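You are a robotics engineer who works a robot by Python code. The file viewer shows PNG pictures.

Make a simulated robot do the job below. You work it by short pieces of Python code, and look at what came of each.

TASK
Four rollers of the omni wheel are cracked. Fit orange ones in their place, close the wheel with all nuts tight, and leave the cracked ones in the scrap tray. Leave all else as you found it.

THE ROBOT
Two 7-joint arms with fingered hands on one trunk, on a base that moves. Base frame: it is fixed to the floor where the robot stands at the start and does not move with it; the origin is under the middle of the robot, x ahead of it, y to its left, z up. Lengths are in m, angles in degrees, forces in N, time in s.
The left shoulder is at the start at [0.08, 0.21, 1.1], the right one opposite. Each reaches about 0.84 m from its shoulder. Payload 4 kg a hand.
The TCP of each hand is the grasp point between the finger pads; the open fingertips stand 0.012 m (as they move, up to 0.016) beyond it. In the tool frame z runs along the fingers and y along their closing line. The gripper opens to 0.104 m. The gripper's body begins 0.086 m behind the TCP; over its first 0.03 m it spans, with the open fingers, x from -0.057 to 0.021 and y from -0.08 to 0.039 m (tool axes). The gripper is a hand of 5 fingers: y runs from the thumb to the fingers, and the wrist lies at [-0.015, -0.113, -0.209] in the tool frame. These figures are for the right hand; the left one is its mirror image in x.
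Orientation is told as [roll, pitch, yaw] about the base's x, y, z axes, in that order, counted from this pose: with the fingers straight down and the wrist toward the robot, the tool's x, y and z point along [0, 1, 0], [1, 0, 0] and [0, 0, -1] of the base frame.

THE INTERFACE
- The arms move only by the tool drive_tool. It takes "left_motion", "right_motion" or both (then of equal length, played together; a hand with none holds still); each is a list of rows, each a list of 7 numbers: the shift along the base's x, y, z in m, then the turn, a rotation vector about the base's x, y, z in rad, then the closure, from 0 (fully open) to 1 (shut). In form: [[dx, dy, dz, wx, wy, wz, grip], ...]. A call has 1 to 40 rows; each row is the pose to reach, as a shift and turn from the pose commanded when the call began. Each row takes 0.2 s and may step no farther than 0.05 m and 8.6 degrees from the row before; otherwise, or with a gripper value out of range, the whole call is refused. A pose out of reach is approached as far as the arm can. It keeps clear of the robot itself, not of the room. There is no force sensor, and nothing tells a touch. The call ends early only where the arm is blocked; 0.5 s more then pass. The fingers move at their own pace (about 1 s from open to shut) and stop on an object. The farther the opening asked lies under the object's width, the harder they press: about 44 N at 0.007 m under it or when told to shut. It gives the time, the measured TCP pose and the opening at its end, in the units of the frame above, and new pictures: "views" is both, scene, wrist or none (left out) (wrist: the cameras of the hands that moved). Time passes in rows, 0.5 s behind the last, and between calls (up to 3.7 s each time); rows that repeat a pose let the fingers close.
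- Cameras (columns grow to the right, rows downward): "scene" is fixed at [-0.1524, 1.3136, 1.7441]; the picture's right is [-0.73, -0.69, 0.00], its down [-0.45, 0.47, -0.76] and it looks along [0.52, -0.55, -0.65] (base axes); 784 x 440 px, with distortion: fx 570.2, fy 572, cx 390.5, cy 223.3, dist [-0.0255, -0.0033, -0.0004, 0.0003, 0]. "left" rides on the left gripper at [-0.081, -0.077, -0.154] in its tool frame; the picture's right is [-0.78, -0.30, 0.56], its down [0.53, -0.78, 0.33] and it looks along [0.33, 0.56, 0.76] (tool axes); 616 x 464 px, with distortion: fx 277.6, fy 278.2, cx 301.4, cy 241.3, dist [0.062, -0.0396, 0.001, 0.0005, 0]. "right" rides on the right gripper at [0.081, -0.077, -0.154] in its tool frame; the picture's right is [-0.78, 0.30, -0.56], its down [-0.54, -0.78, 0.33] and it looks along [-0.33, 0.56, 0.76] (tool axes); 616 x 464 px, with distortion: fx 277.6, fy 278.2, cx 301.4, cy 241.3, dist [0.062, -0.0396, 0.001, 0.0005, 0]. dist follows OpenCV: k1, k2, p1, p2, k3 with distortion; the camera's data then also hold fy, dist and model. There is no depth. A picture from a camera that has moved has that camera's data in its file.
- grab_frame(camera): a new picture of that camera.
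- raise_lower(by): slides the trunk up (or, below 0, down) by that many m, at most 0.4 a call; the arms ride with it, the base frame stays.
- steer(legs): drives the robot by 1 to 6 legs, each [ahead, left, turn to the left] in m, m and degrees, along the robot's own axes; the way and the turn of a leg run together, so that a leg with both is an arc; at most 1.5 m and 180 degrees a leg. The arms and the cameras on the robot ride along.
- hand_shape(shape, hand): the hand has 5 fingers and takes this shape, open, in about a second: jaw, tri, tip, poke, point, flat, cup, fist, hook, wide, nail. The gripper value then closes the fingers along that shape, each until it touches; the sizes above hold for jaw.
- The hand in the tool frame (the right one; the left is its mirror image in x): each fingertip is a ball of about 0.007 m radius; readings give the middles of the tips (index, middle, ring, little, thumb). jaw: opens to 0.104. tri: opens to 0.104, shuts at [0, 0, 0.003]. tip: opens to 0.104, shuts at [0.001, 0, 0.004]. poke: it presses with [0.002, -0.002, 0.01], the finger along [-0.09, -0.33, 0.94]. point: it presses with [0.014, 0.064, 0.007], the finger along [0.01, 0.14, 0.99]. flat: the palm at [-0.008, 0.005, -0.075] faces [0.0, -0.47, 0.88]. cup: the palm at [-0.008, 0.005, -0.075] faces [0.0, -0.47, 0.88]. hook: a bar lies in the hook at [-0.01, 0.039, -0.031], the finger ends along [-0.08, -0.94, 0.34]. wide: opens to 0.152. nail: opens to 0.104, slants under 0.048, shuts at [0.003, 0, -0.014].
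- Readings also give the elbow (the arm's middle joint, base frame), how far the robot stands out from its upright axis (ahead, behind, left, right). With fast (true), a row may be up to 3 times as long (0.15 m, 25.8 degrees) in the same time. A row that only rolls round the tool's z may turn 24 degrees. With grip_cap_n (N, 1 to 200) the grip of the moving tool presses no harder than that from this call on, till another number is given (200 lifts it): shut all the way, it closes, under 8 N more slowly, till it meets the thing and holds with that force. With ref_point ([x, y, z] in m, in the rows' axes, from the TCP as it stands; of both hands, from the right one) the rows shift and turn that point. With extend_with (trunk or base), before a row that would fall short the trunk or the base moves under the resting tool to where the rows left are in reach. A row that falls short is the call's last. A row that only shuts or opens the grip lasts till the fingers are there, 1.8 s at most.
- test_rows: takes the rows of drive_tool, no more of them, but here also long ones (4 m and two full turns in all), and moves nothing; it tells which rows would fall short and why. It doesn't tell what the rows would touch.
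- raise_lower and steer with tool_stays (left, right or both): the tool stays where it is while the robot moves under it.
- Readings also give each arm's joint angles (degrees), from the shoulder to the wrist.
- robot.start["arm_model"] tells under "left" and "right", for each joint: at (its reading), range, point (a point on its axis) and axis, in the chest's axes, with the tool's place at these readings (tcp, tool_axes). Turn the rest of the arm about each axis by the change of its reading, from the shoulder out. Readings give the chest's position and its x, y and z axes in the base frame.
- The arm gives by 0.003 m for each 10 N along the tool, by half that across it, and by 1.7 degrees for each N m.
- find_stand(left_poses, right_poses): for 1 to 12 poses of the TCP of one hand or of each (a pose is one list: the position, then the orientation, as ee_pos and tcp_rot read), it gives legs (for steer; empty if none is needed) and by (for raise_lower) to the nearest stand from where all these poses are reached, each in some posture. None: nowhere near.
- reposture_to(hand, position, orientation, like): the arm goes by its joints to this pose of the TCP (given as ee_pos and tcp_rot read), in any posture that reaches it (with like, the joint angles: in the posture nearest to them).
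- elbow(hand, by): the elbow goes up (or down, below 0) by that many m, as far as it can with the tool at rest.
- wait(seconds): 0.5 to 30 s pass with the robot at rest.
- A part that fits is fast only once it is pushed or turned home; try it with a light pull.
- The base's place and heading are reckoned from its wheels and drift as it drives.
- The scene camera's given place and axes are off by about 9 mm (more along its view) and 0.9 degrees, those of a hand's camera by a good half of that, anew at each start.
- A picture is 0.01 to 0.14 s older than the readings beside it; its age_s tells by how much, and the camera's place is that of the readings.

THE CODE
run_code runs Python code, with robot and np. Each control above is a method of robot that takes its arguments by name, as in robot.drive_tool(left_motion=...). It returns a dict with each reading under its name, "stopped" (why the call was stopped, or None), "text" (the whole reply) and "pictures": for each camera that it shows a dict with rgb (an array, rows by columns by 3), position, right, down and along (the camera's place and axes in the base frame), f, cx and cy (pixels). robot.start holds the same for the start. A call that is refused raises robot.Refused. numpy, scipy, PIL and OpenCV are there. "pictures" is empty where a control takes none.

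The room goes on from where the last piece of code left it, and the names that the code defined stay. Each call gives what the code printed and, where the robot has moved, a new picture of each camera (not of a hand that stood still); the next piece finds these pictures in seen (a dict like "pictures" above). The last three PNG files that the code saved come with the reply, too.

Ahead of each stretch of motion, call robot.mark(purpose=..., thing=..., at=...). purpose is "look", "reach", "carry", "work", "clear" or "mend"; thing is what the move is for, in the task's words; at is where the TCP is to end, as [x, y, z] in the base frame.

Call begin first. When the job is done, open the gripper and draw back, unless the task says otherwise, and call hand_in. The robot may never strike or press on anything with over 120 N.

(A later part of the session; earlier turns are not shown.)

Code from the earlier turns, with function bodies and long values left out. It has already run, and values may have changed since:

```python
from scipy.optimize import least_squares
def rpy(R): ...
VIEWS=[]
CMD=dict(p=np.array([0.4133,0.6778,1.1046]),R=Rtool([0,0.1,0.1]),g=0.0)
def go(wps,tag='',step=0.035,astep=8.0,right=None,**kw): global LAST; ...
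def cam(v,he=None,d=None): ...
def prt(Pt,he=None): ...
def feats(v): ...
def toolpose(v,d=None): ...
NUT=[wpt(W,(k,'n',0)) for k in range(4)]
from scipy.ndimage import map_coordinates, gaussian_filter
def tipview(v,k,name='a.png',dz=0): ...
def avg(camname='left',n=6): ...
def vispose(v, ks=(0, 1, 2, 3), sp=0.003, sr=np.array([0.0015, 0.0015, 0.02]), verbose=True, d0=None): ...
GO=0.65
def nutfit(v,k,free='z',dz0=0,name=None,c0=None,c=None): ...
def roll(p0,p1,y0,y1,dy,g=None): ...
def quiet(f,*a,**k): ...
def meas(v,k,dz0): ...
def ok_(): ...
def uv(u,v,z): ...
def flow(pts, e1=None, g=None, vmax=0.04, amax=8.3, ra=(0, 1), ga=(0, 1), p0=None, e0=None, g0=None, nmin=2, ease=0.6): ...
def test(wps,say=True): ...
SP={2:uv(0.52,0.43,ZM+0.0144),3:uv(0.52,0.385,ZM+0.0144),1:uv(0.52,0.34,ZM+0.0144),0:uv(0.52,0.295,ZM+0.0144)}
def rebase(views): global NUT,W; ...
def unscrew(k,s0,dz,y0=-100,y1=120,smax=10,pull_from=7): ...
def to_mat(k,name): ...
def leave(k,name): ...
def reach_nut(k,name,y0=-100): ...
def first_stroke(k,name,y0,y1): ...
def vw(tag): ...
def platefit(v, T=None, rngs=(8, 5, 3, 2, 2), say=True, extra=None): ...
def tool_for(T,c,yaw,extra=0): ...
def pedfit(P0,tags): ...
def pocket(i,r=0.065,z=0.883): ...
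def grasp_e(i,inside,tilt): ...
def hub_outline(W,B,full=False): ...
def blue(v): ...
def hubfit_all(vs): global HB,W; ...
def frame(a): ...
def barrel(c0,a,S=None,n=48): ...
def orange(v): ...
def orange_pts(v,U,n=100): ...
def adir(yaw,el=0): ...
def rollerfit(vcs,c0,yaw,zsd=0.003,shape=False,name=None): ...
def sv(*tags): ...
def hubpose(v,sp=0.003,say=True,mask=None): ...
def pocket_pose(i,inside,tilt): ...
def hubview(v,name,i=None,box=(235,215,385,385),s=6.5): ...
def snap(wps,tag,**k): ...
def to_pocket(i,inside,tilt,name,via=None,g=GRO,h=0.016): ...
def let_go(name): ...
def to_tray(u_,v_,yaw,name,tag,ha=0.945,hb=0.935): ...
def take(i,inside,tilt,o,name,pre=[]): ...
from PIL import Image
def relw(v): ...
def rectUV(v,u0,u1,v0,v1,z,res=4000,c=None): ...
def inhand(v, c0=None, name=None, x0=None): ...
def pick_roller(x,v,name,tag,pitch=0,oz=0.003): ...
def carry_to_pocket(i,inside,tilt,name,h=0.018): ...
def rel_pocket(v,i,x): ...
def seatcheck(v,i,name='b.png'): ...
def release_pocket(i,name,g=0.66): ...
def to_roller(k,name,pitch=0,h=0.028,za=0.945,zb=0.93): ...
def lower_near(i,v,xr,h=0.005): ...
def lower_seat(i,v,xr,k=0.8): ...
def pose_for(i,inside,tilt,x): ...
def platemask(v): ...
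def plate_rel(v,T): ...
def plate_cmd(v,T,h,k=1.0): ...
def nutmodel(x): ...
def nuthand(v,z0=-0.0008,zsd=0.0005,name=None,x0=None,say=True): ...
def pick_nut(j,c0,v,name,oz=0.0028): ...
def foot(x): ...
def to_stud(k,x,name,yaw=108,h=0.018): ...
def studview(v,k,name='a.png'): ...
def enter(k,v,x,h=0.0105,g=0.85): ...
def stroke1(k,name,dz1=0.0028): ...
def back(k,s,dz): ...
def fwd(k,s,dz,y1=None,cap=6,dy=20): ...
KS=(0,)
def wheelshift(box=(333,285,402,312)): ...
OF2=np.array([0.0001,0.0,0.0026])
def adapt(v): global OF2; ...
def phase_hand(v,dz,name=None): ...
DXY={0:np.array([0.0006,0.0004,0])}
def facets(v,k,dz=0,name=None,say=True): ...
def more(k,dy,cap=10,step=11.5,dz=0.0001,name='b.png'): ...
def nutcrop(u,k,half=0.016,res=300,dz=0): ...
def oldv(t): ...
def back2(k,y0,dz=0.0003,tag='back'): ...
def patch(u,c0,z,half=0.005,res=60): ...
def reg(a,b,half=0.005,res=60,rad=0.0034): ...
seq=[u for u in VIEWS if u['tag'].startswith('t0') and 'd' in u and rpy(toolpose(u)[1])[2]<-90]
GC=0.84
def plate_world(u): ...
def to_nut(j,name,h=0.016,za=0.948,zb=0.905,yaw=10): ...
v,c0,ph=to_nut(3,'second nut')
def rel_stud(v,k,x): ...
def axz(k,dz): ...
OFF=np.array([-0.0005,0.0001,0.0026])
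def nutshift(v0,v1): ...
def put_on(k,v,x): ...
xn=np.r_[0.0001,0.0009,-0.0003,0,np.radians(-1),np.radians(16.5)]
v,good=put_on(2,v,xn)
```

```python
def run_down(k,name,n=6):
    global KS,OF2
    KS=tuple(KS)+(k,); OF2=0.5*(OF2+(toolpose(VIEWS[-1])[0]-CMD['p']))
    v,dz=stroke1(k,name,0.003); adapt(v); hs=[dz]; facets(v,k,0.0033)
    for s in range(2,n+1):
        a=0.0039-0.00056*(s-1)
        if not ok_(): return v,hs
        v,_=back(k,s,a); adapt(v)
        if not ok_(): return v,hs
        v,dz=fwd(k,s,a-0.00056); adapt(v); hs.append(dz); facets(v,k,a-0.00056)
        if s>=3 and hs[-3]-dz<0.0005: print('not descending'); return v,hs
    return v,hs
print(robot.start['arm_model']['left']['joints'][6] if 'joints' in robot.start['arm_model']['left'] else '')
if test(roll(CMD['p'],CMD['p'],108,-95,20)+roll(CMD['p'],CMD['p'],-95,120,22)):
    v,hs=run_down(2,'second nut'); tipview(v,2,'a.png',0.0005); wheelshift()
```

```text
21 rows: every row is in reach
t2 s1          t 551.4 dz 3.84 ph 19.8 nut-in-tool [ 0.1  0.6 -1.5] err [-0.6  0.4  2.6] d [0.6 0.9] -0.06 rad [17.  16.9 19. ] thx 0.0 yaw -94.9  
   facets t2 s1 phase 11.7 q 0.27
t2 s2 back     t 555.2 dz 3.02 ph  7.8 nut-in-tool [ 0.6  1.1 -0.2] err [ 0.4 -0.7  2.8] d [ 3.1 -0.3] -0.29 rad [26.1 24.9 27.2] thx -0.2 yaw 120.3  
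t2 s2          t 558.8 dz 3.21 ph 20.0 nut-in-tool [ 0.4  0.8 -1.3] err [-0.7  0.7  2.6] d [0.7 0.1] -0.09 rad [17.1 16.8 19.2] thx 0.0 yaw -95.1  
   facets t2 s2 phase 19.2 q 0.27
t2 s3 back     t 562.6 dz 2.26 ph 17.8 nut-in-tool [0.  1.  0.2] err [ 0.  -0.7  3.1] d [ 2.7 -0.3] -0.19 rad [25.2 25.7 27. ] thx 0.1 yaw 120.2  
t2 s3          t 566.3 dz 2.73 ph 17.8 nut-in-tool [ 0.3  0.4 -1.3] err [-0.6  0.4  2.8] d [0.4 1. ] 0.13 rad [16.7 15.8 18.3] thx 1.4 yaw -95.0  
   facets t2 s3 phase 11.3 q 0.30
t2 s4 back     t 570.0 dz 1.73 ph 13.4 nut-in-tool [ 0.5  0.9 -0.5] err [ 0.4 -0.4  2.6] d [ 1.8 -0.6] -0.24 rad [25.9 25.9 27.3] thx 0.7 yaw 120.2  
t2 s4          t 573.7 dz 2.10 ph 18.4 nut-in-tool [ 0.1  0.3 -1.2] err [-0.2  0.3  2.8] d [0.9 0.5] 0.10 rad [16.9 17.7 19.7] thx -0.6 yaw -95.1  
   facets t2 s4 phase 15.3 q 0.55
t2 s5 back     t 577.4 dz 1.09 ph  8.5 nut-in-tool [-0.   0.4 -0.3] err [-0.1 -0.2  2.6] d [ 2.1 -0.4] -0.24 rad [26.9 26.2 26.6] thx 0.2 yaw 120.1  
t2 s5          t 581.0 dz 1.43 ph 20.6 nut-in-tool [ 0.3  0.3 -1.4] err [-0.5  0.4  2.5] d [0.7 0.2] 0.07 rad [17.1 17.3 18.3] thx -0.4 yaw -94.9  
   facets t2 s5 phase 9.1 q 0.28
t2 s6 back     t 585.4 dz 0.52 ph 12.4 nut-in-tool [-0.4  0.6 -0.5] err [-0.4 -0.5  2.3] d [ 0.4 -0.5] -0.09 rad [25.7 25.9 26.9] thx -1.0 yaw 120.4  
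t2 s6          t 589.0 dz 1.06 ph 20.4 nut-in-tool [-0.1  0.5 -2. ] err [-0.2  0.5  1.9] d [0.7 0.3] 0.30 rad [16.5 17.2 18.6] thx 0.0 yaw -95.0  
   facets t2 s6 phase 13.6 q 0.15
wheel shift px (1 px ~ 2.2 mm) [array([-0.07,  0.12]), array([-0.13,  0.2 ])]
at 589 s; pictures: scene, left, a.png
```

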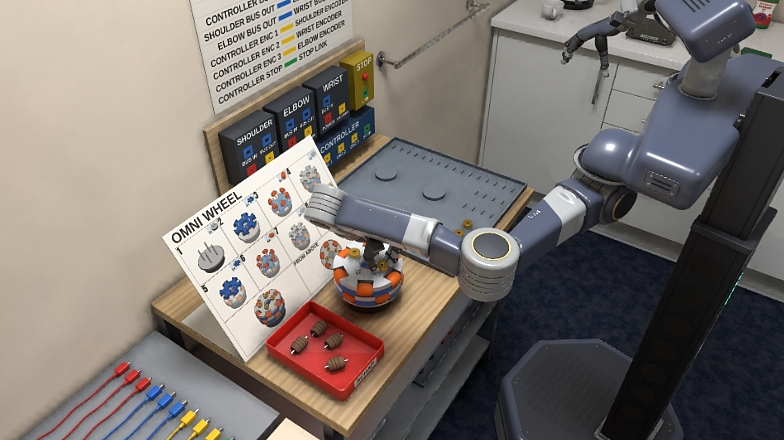

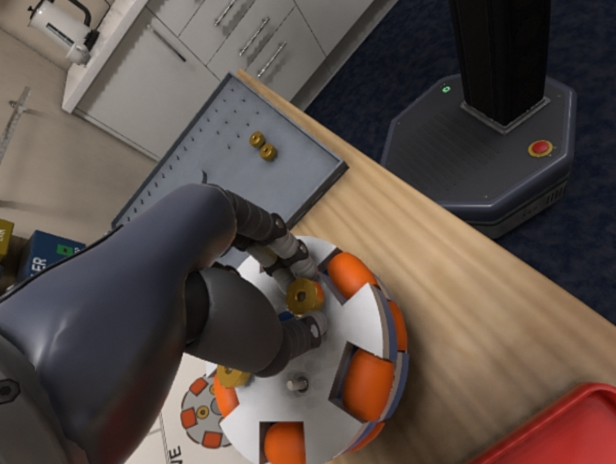

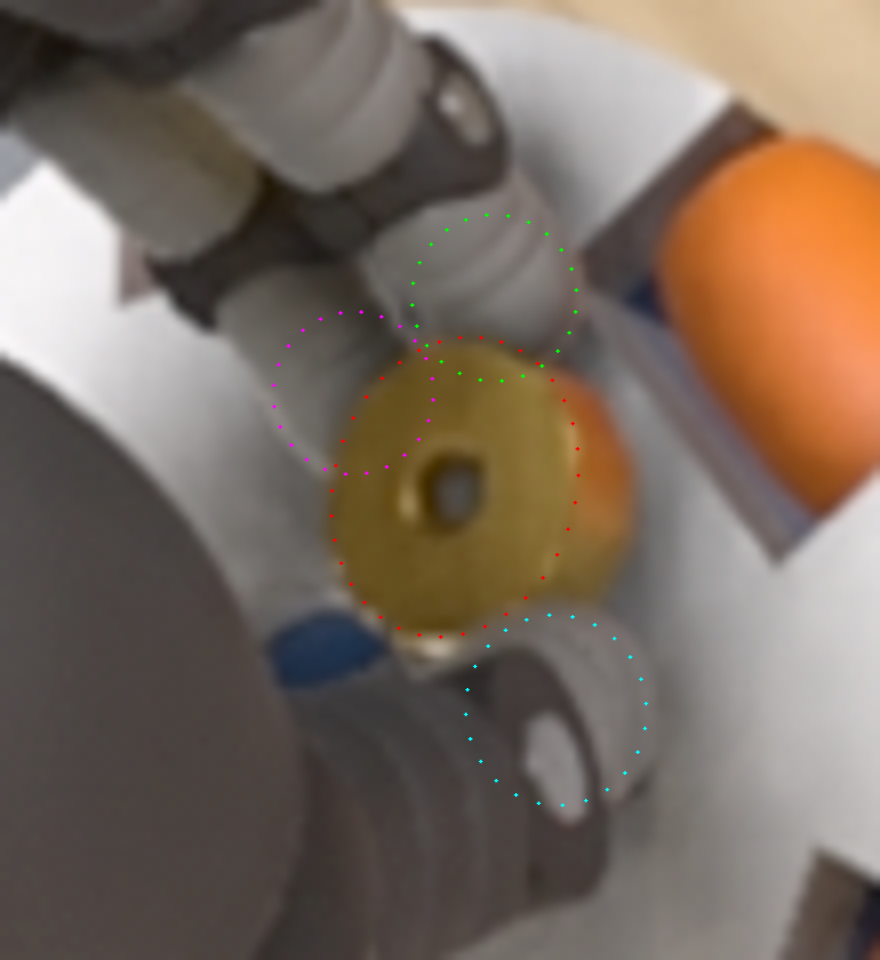

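```python
v,_=back(2,7,0.0006); adapt(v); facets(v,2,0.0006)
v,dz=fwd(2,7,0.0003,cap=10,dy=18); adapt(v); facets(v,2); tipview(v,2,'b.png')
v,ph=back2(2,120,dz=0.0003); v['rgb']=avg(n=6); ph,im=facets(v,2); Image.fromarray(im).save('a.png'); wheelshift();
```

```text
t2 s7 back     t 593.1 dz 0.18 ph 16.3 nut-in-tool [ 0.   1.2 -1.2] err [ 0.2 -0.8  1.5] d [ 1.7 -0.4] -0.34 rad [25.5 25.7 26.9] thx -0.1 yaw 120.4  
   facets t2 s7 back phase 17.3 q 0.50
t2 s7          t 597.0 dz 0.99 ph 20.6 nut-in-tool [ 1.   0.6 -1.6] err [-1.1  0.6  1.9] d [0.6 0.2] -0.13 rad [18.  17.4 17.7] thx -2.6 yaw -94.9  
   facets t2 s7 phase 9.5 q 0.34
t2 back        t 600.7 dz -0.33 ph 20.7 nut-in-tool [0.2 1.3 0.4] err [ 0.3 -0.7  2.5] d [ 1.8 -1.9] -0.40 rad [26.1 24.5 27.7] thx 0.2 yaw 120.5  
   facets t2 back phase 20.2 q 0.55
   facets t2 back phase 21.0 q 0.52
wheel shift px (1 px ~ 2.2 mm) [array([-0.13,  0.19]), array([-0.12,  0.28])]
at 601 s; pictures: scene, left, b.png, a.png
```

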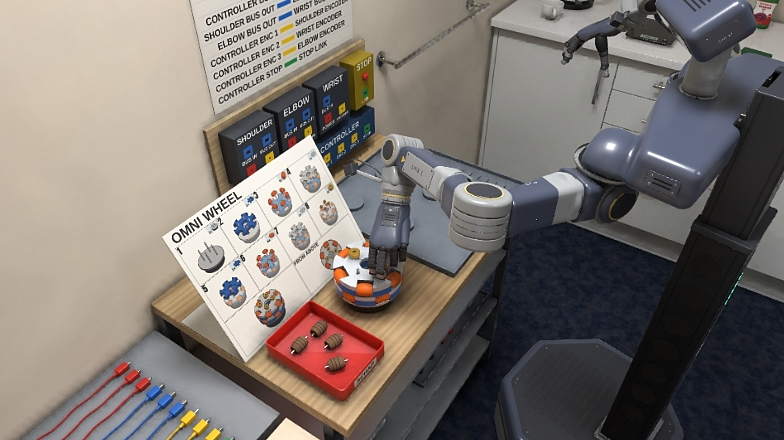

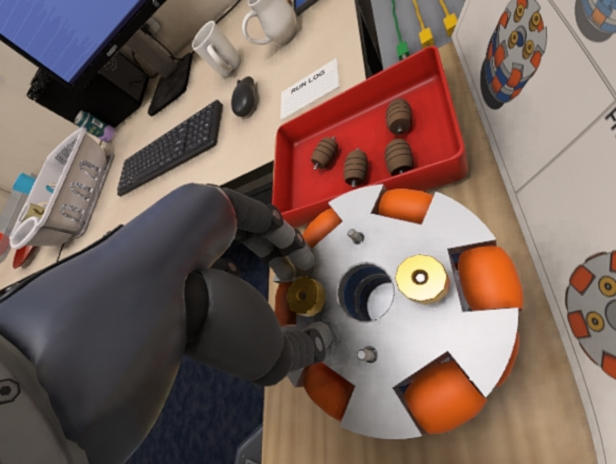

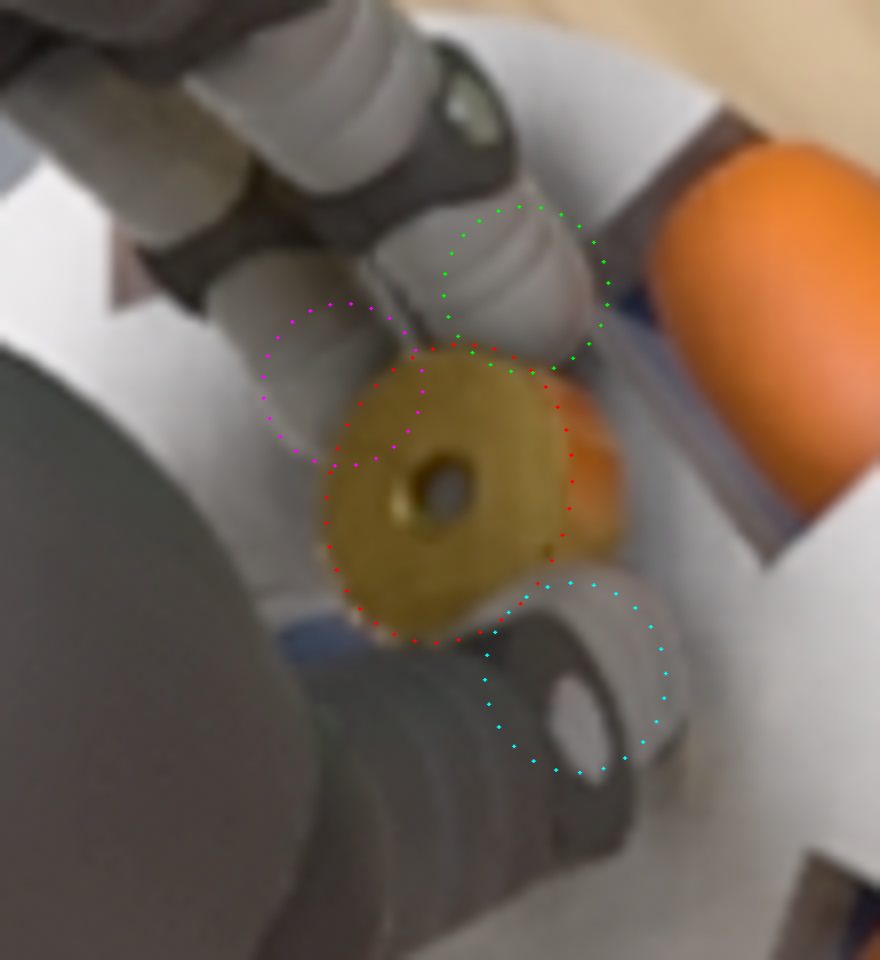

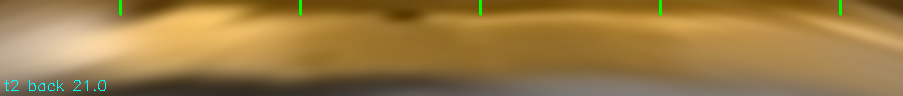

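```python
def tighten(k,steps,cap=14):
    global GC
    GC=0.85; A=[]
    for j,a in enumerate(steps):
        v,ph=more(k,a,cap=cap,step=7.6,dz=0.0004,name='b.png' if j==len(steps)-1 else 'c.png'); A.append(np.array(Image.open('a.png')))
    Image.fromarray(np.vstack(A)).save('a.png'); GC=0.84; return v,ph
v,ph=tighten(2,[45,15])
```

```text
t2 s7          t 603.1 dz 0.06 ph  0.1 nut-in-tool [-0.1  1.3 -0.3] err [-0.7 -1.2  2.4] d [ 0.7 -1.1] 0.73 rad [17.5 16.6 19.1] thx -0.8 yaw 75.0  
   facets t2 s7 phase 14.5 q 0.51
wheel shift px (1 px ~ 2.2 mm) [array([-0.09,  0.23]), array([-0.04,  0.29])]
   w 0.0185 [[-9.3, 16.2, 4.6], [8.9, 15.2, 3.2], [-0.8, -17.8, 3.1]]
t2 s7          t 603.9 dz -0.02 ph  8.0 nut-in-tool [-0.7  0.8 -0.3] err [-1.3 -0.4  2.2] d [ 0.2 -1. ] -0.00 rad [17.6 16.2 17.4] thx 0.5 yaw 60.1  
   facets t2 s7 phase 8.4 q 0.52
wheel shift px (1 px ~ 2.2 mm) [array([-0.07,  0.21]), array([0.14, 0.39])]
   w 0.0185 [[-9.3, 16.2, 4.6], [7.9, 14.5, 3.0], [0.5, -16.6, 3.4]]
at 604 s; pictures: scene, left, c.png, b.png, a.png
```

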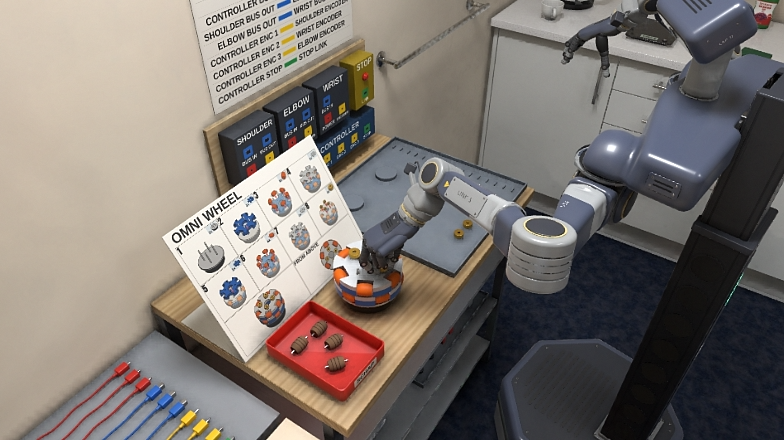

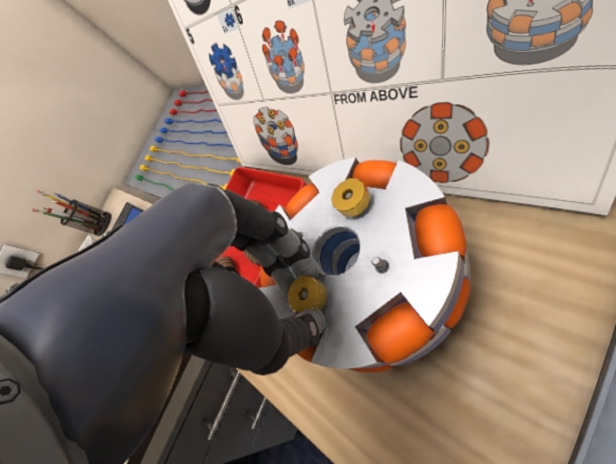

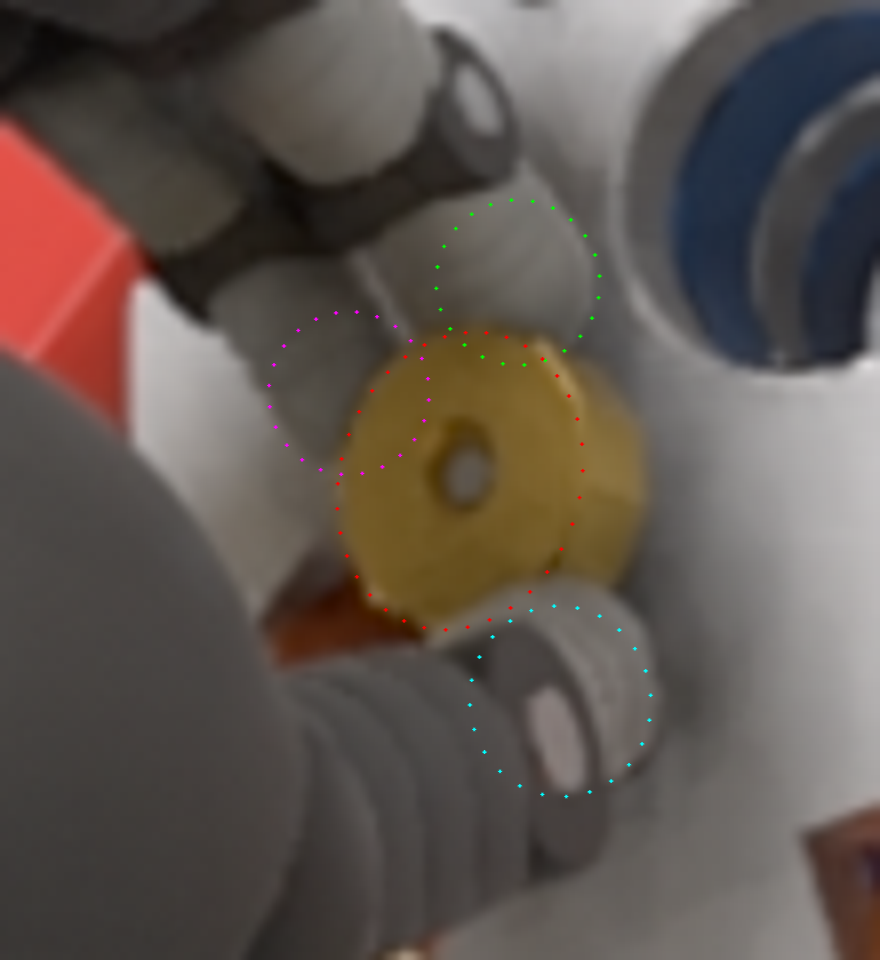

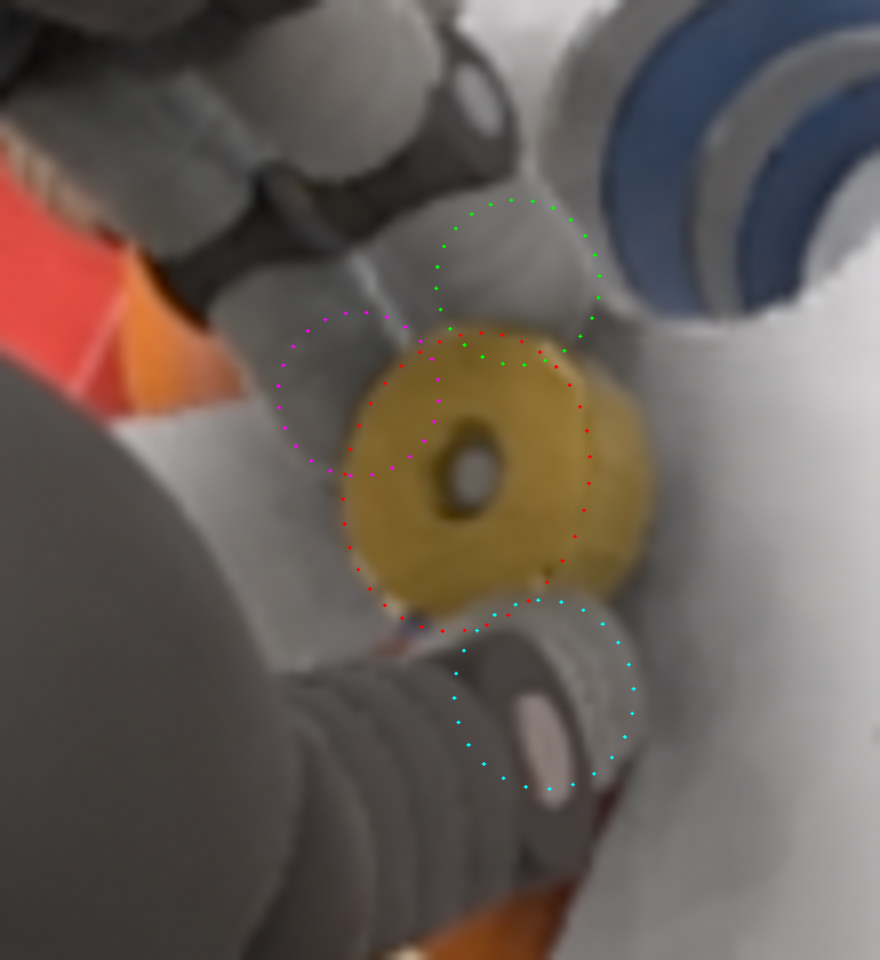

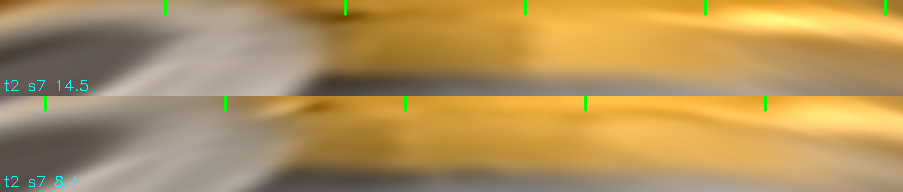

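```python
ims=[]; DX=dict(DXY)
for k in range(4): DXY[k]=np.array([-0.0007,0.0004,0])
for t in ['a3','n2 open','n2 30','n2 reopen','again','n2 close10','n2 turn','n2 turn2','n2 open3','n2 close84','n2 turn3','n2 back1','n3 over','n3 45','n3 s1','n3 s2 back','n0 over','n0 s1','n0 s2 back','n1 over','n1 s1','n1 s2 back']:
    u=dict(oldv(t)); k=2 if t[0]=='a' else int(t[1]); quiet(vispose,u,(0,1,2,3))
    ph,im=facets(u,k,say=False); ims.append(im[::2,::2]); print(t,'yaw %.1f'%rpy(toolpose(u)[1])[2],'ph %.1f'%ph,'d5 %.2f'%np.degrees(u['d'][5]),'w',u['w'],(u['tips'][[0,1,4]]*1000).round(1).tolist())
DXY.update(DX)
Image.fromarray(np.hstack([np.vstack(ims[:11]),np.vstack(ims[11:])])).resize((1400,820)).save('a.png')
```

```text
a3 yaw -89.6 ph 4.7 d5 0.39 w 0.0442 [[-9.9, 29.6, 4.0], [8.7, 29.2, 4.1], [0.3, -30.0, 3.6]]
n2 open yaw -89.5 ph 6.2 d5 0.42 w 0.0326 [[-8.9, 24.4, 3.4], [9.3, 24.9, 4.0], [0.0, -27.1, 2.8]]
n2 30 yaw -59.8 ph 21.9 d5 -0.20 w 0.0012 [[-12.6, 11.8, 6.4], [9.9, 1.2, -0.5], [7.0, -1.9, -2.5]]
n2 reopen yaw -59.7 ph 25.0 d5 -0.13 w 0.0345 [[-9.6, 25.1, 4.3], [9.0, 21.3, 3.3], [0.7, -26.3, 3.1]]
again yaw -59.7 ph 27.6 d5 -0.13 w 0.0345 [[-9.6, 25.1, 4.3], [9.0, 21.3, 3.3], [0.7, -26.3, 3.1]]
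n2 close10 yaw -60.2 ph 29.1 d5 -0.23 w 0.0191 [[-9.1, 13.0, 5.3], [8.1, 13.0, 4.1], [0.4, -22.8, 2.2]]
n2 turn yaw -29.8 ph 2.7 d5 -0.20 w 0.0093 [[-9.0, 6.9, 4.4], [9.9, 4.6, 2.1], [3.0, -18.5, 3.0]]
n2 turn2 yaw 29.8 ph 17.7 d5 -0.41 w 0.0023 [[-10.5, 7.3, 5.3], [9.5, 1.9, 2.7], [5.2, -15.0, 2.5]]
n2 open3 yaw 29.1 ph 21.8 d5 -0.75 w 0.0341 [[-9.1, 23.3, 3.8], [7.7, 22.6, 4.5], [-0.3, -24.7, 3.5]]
n2 close84 yaw 29.6 ph 17.6 d5 -0.50 w 0.0155 [[-8.3, 11.8, 3.2], [8.7, 12.1, 3.3], [-0.8, -13.1, 2.3]]
n2 turn3 yaw 134.4 ph 29.1 d5 -0.87 w 0.0115 [[-9.2, 12.9, 5.0], [8.5, 12.8, 4.5], [0.3, -15.3, 3.2]]
n2 back1 yaw -90.6 ph 22.0 d5 -0.43 w 0.0355 [[-9.3, 25.7, 3.7], [9.2, 25.2, 4.7], [0.3, -27.4, 2.4]]
n3 over yaw -100.5 ph 0.6 d5 -0.51 w 0.0387 [[-7.9, 24.3, 4.0], [9.2, 24.9, 4.4], [0.8, -27.2, 3.0]]
n3 45 yaw -55.4 ph 10.3 d5 -0.80 w 0.0184 [[-9.1, 13.6, 4.4], [8.8, 14.0, 3.1], [0.9, -18.1, 2.1]]
n3 s1 yaw 119.6 ph 20.2 d5 -0.74 w 0.0191 [[-9.0, 15.6, 4.2], [8.8, 14.0, 3.1], [-0.3, -17.9, 3.3]]
n3 s2 back yaw -100.3 ph 11.5 d5 -0.19 w 0.037 [[-8.3, 24.8, 3.8], [7.9, 25.4, 3.1], [0.3, -26.4, 2.6]]
n0 over yaw -100.5 ph 4.6 d5 -0.51 w 0.0376 [[-7.8, 24.8, 4.2], [8.8, 25.6, 3.0], [0.0, -26.9, 3.0]]
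n0 s1 yaw 121.8 ph 17.4 d5 -0.35 w 0.0188 [[-7.9, 15.2, 2.6], [8.6, 15.2, 4.0], [-1.4, -16.6, 2.5]]
n0 s2 back yaw -95.3 ph 16.6 d5 -0.65 w 0.037 [[-8.1, 25.7, 3.9], [9.1, 25.2, 4.3], [-0.3, -26.3, 2.7]]
n1 over yaw -95.5 ph 8.5 d5 -0.67 w 0.036 [[-8.6, 24.7, 3.7], [7.9, 25.4, 4.5], [0.1, -25.6, 2.5]]
n1 s1 yaw 121.7 ph 13.4 d5 -0.39 w 0.0186 [[-9.1, 15.4, 3.5], [7.9, 14.9, 4.4], [-1.1, -16.5, 1.8]]
n1 s2 back yaw -94.9 ph 10.9 d5 -0.29 w 0.0384 [[-8.7, 25.6, 3.5], [8.4, 26.3, 3.5], [-0.1, -26.0, 2.2]]
at 604 s; pictures: a.png
```

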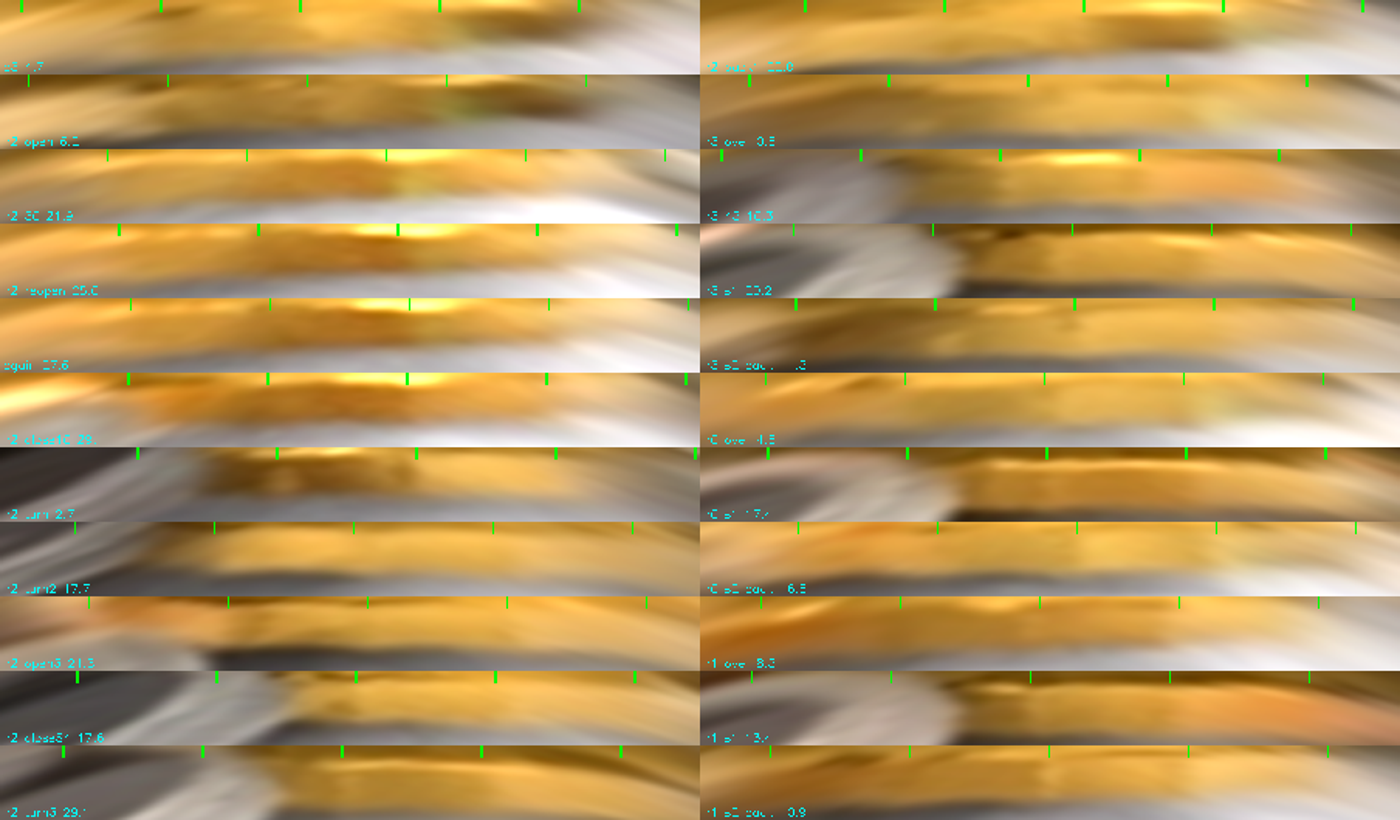

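```python
v,ph=tighten(2,[22,15],cap=18)
```

```text
t2 s7          t 604.9 dz 0.14 ph 22.5 nut-in-tool [-0.6  1.  -0.4] err [-1.5 -0.2  2.3] d [ 0.6 -0.5] 0.03 rad [17.5 15.9 16.7] thx -2.0 yaw 38.3  
   facets t2 s7 phase 28.1 q 0.54
wheel shift px (1 px ~ 2.2 mm) [array([-0.06,  0.23]), array([0.31, 0.22])]
   w 0.0184 [[-9.3, 16.2, 4.6], [7.9, 14.5, 3.0], [-2.0, -15.6, 2.9]]
t2 s7          t 605.8 dz 0.27 ph  9.7 nut-in-tool [-0.4  0.8 -0.7] err [-1.2 -0.1  2.2] d [ 0.6 -0.6] 0.05 rad [17.  16.  16.5] thx -2.0 yaw 23.5  
   facets t2 s7 phase 15.5 q 0.52
wheel shift px (1 px ~ 2.2 mm) [array([-0.06,  0.23]), array([0.29, 0.17])]
   w 0.0183 [[-8.7, 15.7, 3.9], [8.8, 14.0, 2.4], [-2.0, -15.6, 2.9]]
at 606 s; pictures: scene, left, c.png, b.png, a.png
```

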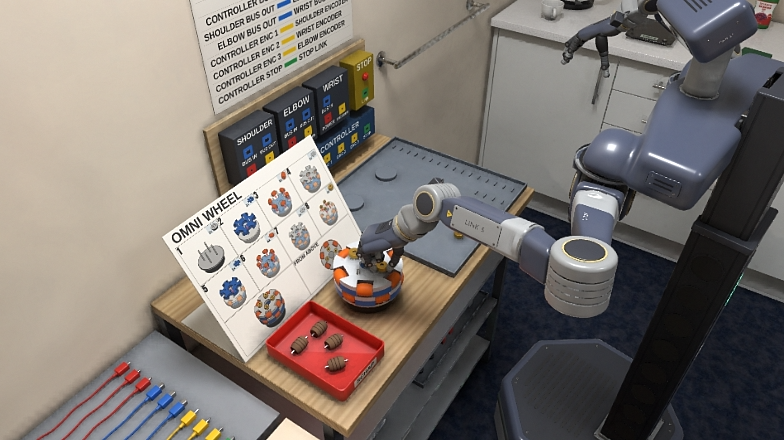

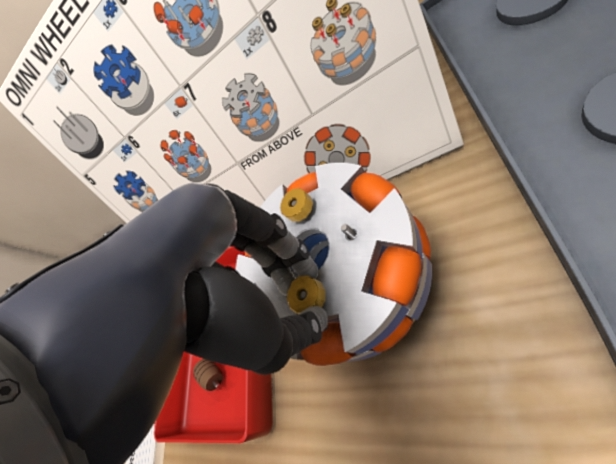

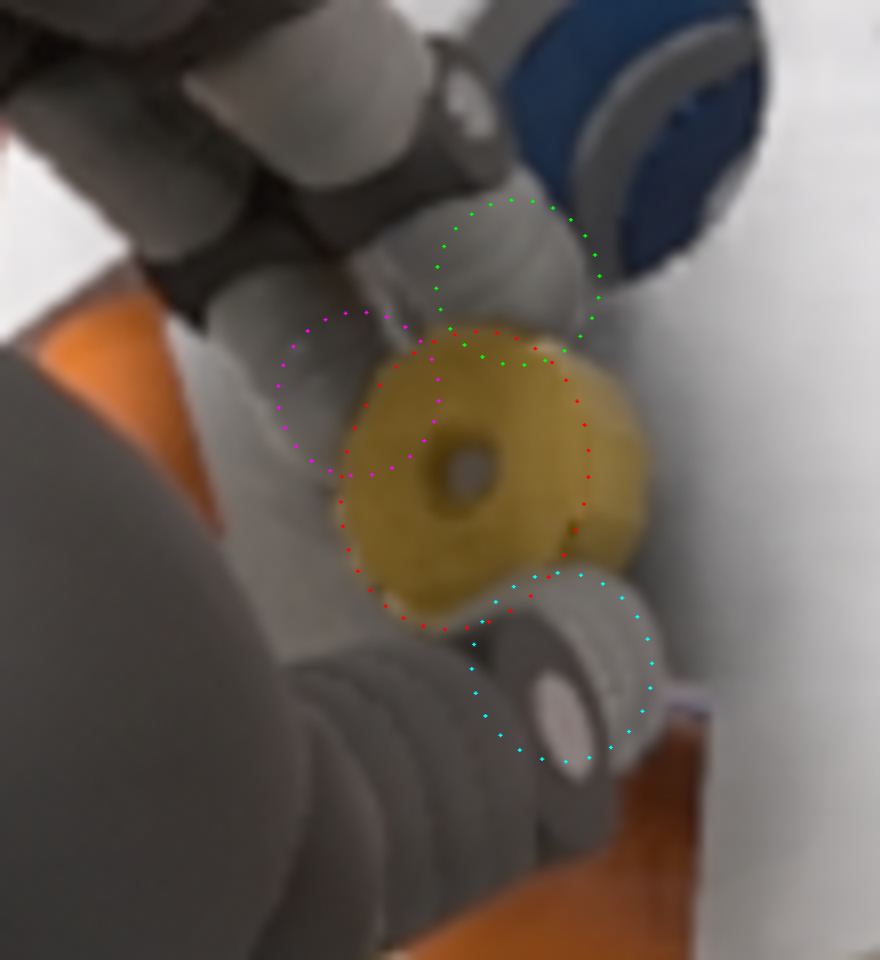

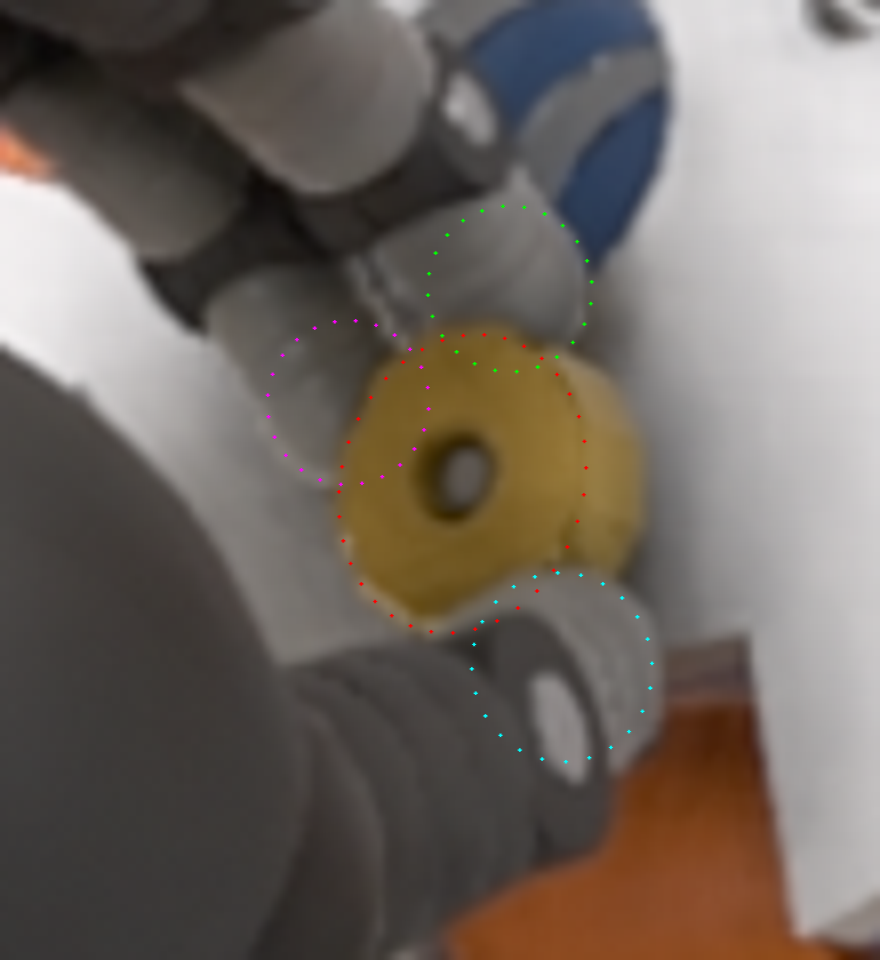

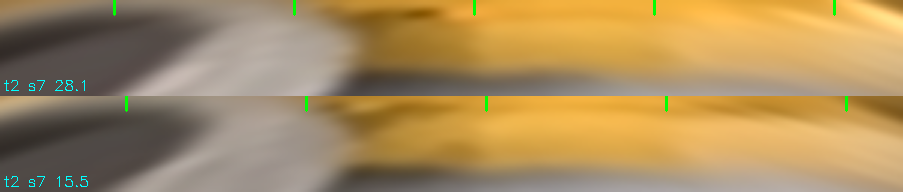

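```python
ro=vw('t0 open')
def height(u,k,refv,js,dz0=0.0005):
    ds=np.array([reg(patch(refv,NUT[j],0.9085),patch(u,NUT[j],0.9085)) for j in js]); dm=ds.mean(0)
    c0=quiet(nutfit,u,k,dz0=dz0)[0]; w=NUT[k]-cam(u)['position']; ud=w[:2]/np.linalg.norm(w[:2]); kk=-w[2]/np.linalg.norm(w[:2])
    print('%-12s yaw %.0f dz %.2f'%(u['tag'],rpy(toolpose(u)[1])[2],(c0[2]-0.9103)*1e3),'studs',(ds*1e3).round(2).tolist(),'corr %.2f'%((c0[2]-0.9103-kk*(dm@ud))*1e3))
for t in ['n0 over']+['n0 s%d back'%s for s in range(2,8)]:
    u=dict(oldv(t)); quiet(vispose,u,(0,1)); height(u,0,ro,(2,3))
for u in seq+[ro]: height(u,0,ro,(2,3))
```

```text
n0 over      yaw -100 dz 0.08 studs [[-0.28, 1.08], [-0.47, 0.75]] corr 1.54
n0 s2 back   yaw -95 dz 0.60 studs [[-0.46, 0.75], [-0.62, 0.89]] corr 1.97
n0 s3 back   yaw -95 dz 1.31 studs [[-0.43, 0.69], [-0.61, 0.8]] corr 2.59
n0 s4 back   yaw -96 dz 1.70 studs [[-0.45, 0.82], [-0.56, 0.74]] corr 2.99
n0 s5 back   yaw -95 dz 2.46 studs [[-0.5, 0.8], [-0.6, 0.8]] corr 3.81
n0 s6 back   yaw -96 dz 3.12 studs [[-0.46, 0.76], [-0.65, 0.77]] corr 4.45
n0 s7 back   yaw -95 dz 3.46 studs [[-0.39, 0.78], [-0.68, 0.63]] corr 4.72
t0 s1        yaw -95 dz 3.47 studs [[0.34, 1.07], [0.25, 1.01]] corr 4.30
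t0 s2        yaw -95 dz 2.94 studs [[0.29, 1.1], [0.2, 1.05]] corr 3.84
t0 s3        yaw -95 dz 2.40 studs [[0.3, 1.13], [0.23, 1.1]] corr 3.31
t0 s4        yaw -95 dz 1.83 studs [[0.28, 1.17], [0.35, 1.06]] corr 2.71
t0 s5        yaw -95 dz 1.10 studs [[0.3, 1.19], [0.31, 1.11]] corr 2.01
t0 s6        yaw -95 dz 0.62 studs [[0.28, 1.07], [0.22, 0.99]] corr 1.45
t0 s7        yaw -95 dz 0.92 studs [[0.28, 0.48], [0.27, 0.38]] corr 1.11
t0 s7        yaw -93 dz 0.94 studs [[0.22, 0.01], [0.2, 0.08]] corr 0.79
t0 open      yaw -88 dz 1.05 studs [[0.0, 0.0], [0.0, 0.0]] corr 1.05
at 606 s; pictures: none, as the robot has not moved
```

```python
robot.mark(purpose='clear',thing='second nut',at=[float(x) for x in CMD['p']+[0,0,0.018]])
v=quiet(go,[(None,None,GO)],'t2 open'); meas(v,2,0.0003); facets(v,2)
SP[0]=SP[0]+[0.002,0.001,0]; SP[1]=SP[1]+[0.002,0.001,0]
v,c0,ph=to_nut(0,'third nut')
```

```text
t2 open        t 607.3 dz 0.33 ph  3.7 nut-in-tool [ 0.7  0.6 -1.1] err [-0.6 -0.9  1.8] d [ 0.  -1.3] -0.08 rad [25.8 25.5 26.4] thx -2.0 yaw 23.5  
   facets t2 open phase 16.6 q 0.34
17 rows: every row is in reach
t 611.0 pos [0.4544, 0.4257, 0.8347] rot [0.1, 0.3, 10.4] w 0.0368 q [61.4, 88.4, -110.8, 131.2, 36.6, -73.9, 92.7] elb [0.2662, 0.7026, 1.1153] stop None
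   rows 16 err mm [-0.6597 -0.3317  2.7   ] deg [0.05 0.31 0.4 ]
m0 over nut 0 dz 0.00 phase 26.7 dxy [1.29 1.35] dr,dh [0. 0.] med 0.29 76
[0.4558 0.4275 0.8194] [-0.0006  0.0006  0.0028] 26.72132397546744
at 611 s; pictures: scene, left, a.png
```

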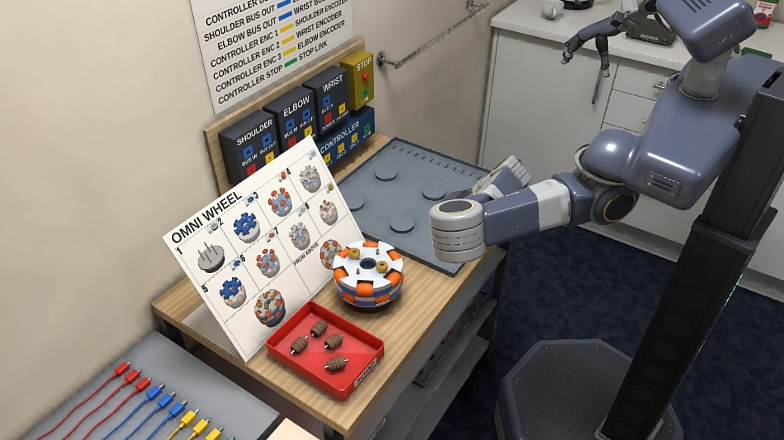

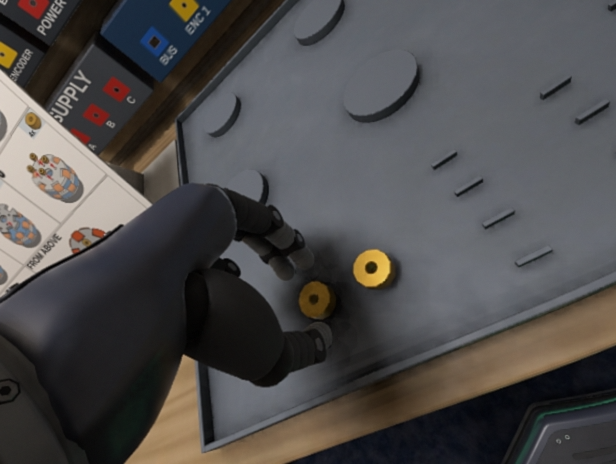

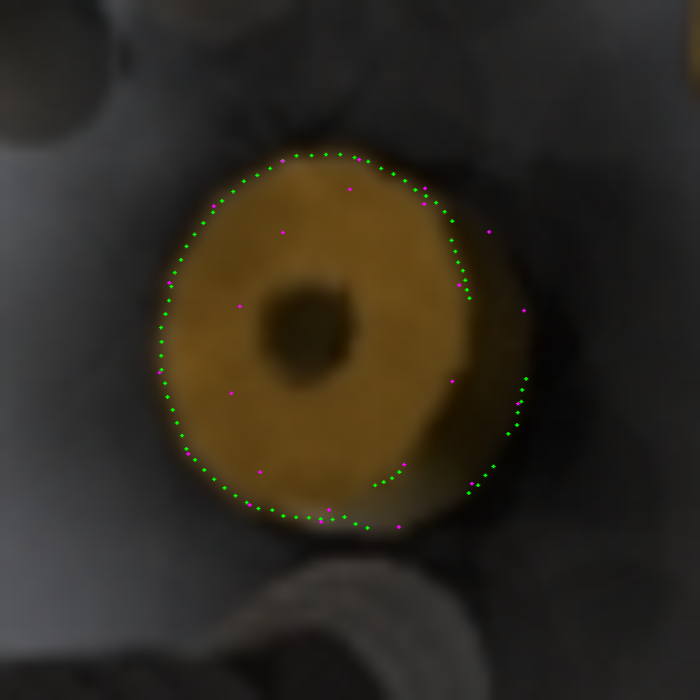

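```python
xn=pick_nut(0,c0,v,'third nut')
if xn is not None and np.abs(xn[3:5]).max()<0.08:
    v,x2=to_stud(1,xn,'third nut'); rel_stud(v,1,xn)
```

```text
t 613.1 pos [0.456, 0.4259, 0.8181] rot [0.1, 0.3, 10.4] w 0.0209 q [60.9, 88.6, -112.5, 130.4, 35.5, -72.6, 93.7] elb [0.2671, 0.7031, 1.106] stop None
   rows 4 err mm [-0.4387 -0.9377  2.3079] deg [0.05 0.31 0.4 ]
0.0209 [[-7.7, 16.5, 3.5], [8.9, 16.1, 3.5], [0.6, -16.9, 1.4]]
m0 closed top [-0.05  2.07 -1.4 ] tilt [ 3.3 -0.4] ph 16.5 foot [-0.14  1.24 12.97] rh 3.62 bias 0.48 63 24 18 med 0.23
t 614.1 pos [0.455, 0.4265, 0.8383] rot [0.1, 0.3, 10.4] w 0.0211 q [61.5, 91.2, -107.7, 131.8, 40.8, -74.0, 92.0] elb [0.2646, 0.7039, 1.1215] stop None
   rows 3 err mm [-1.4387 -0.3377  2.5079] deg [0.05 0.31 0.4 ]
0.0211
m0 lifted top [ 0.06  1.99 -1.35] tilt [ 0.8 -2.3] ph 13.9 foot [-0.52  1.8  13.04] rh 3.37 bias 0.32 61 24 24 med 0.25
31 rows: every row is in reach
t 618.8 pos [0.4786, 0.7441, 0.9265] rot [-0.1, 0.0, 107.9] w 0.0209 q [72.0, 101.1, -95.9, 86.3, 69.4, -103.7, 118.5] elb [0.2103, 0.7148, 1.1675] stop None
   rows 19 err mm [-1.4217  0.6939  2.1408] deg [ 0.03 -0.1  -0.1 ]
s1 over n 244 med px 0.09 d mm [ 1.  -1.1 -0.6] [ 0.01 -0.01 -0.02] TCP [0.4798 0.7428 0.9262] [ -0.06  -0.05 107.87]
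s1 over top [-0.7   1.81 -1.35] tilt [-1.1  2.3] ph 15.5 foot [-0.13  2.09 13.03] rh 3.05 bias 0.08 30 23 18 med 0.21
foot rel stud mm [-0.35 -0.33 17.24] top [ 0.27 -0.44 17.23] err [-0.2 -0.6  1.8]
foot rel stud mm [ 0.12 -0.49 17.23] top [-0.51 -0.5  17.22] err [-0.2 -0.6  1.8]
at 619 s; pictures: scene, left, b.png, a.png
```

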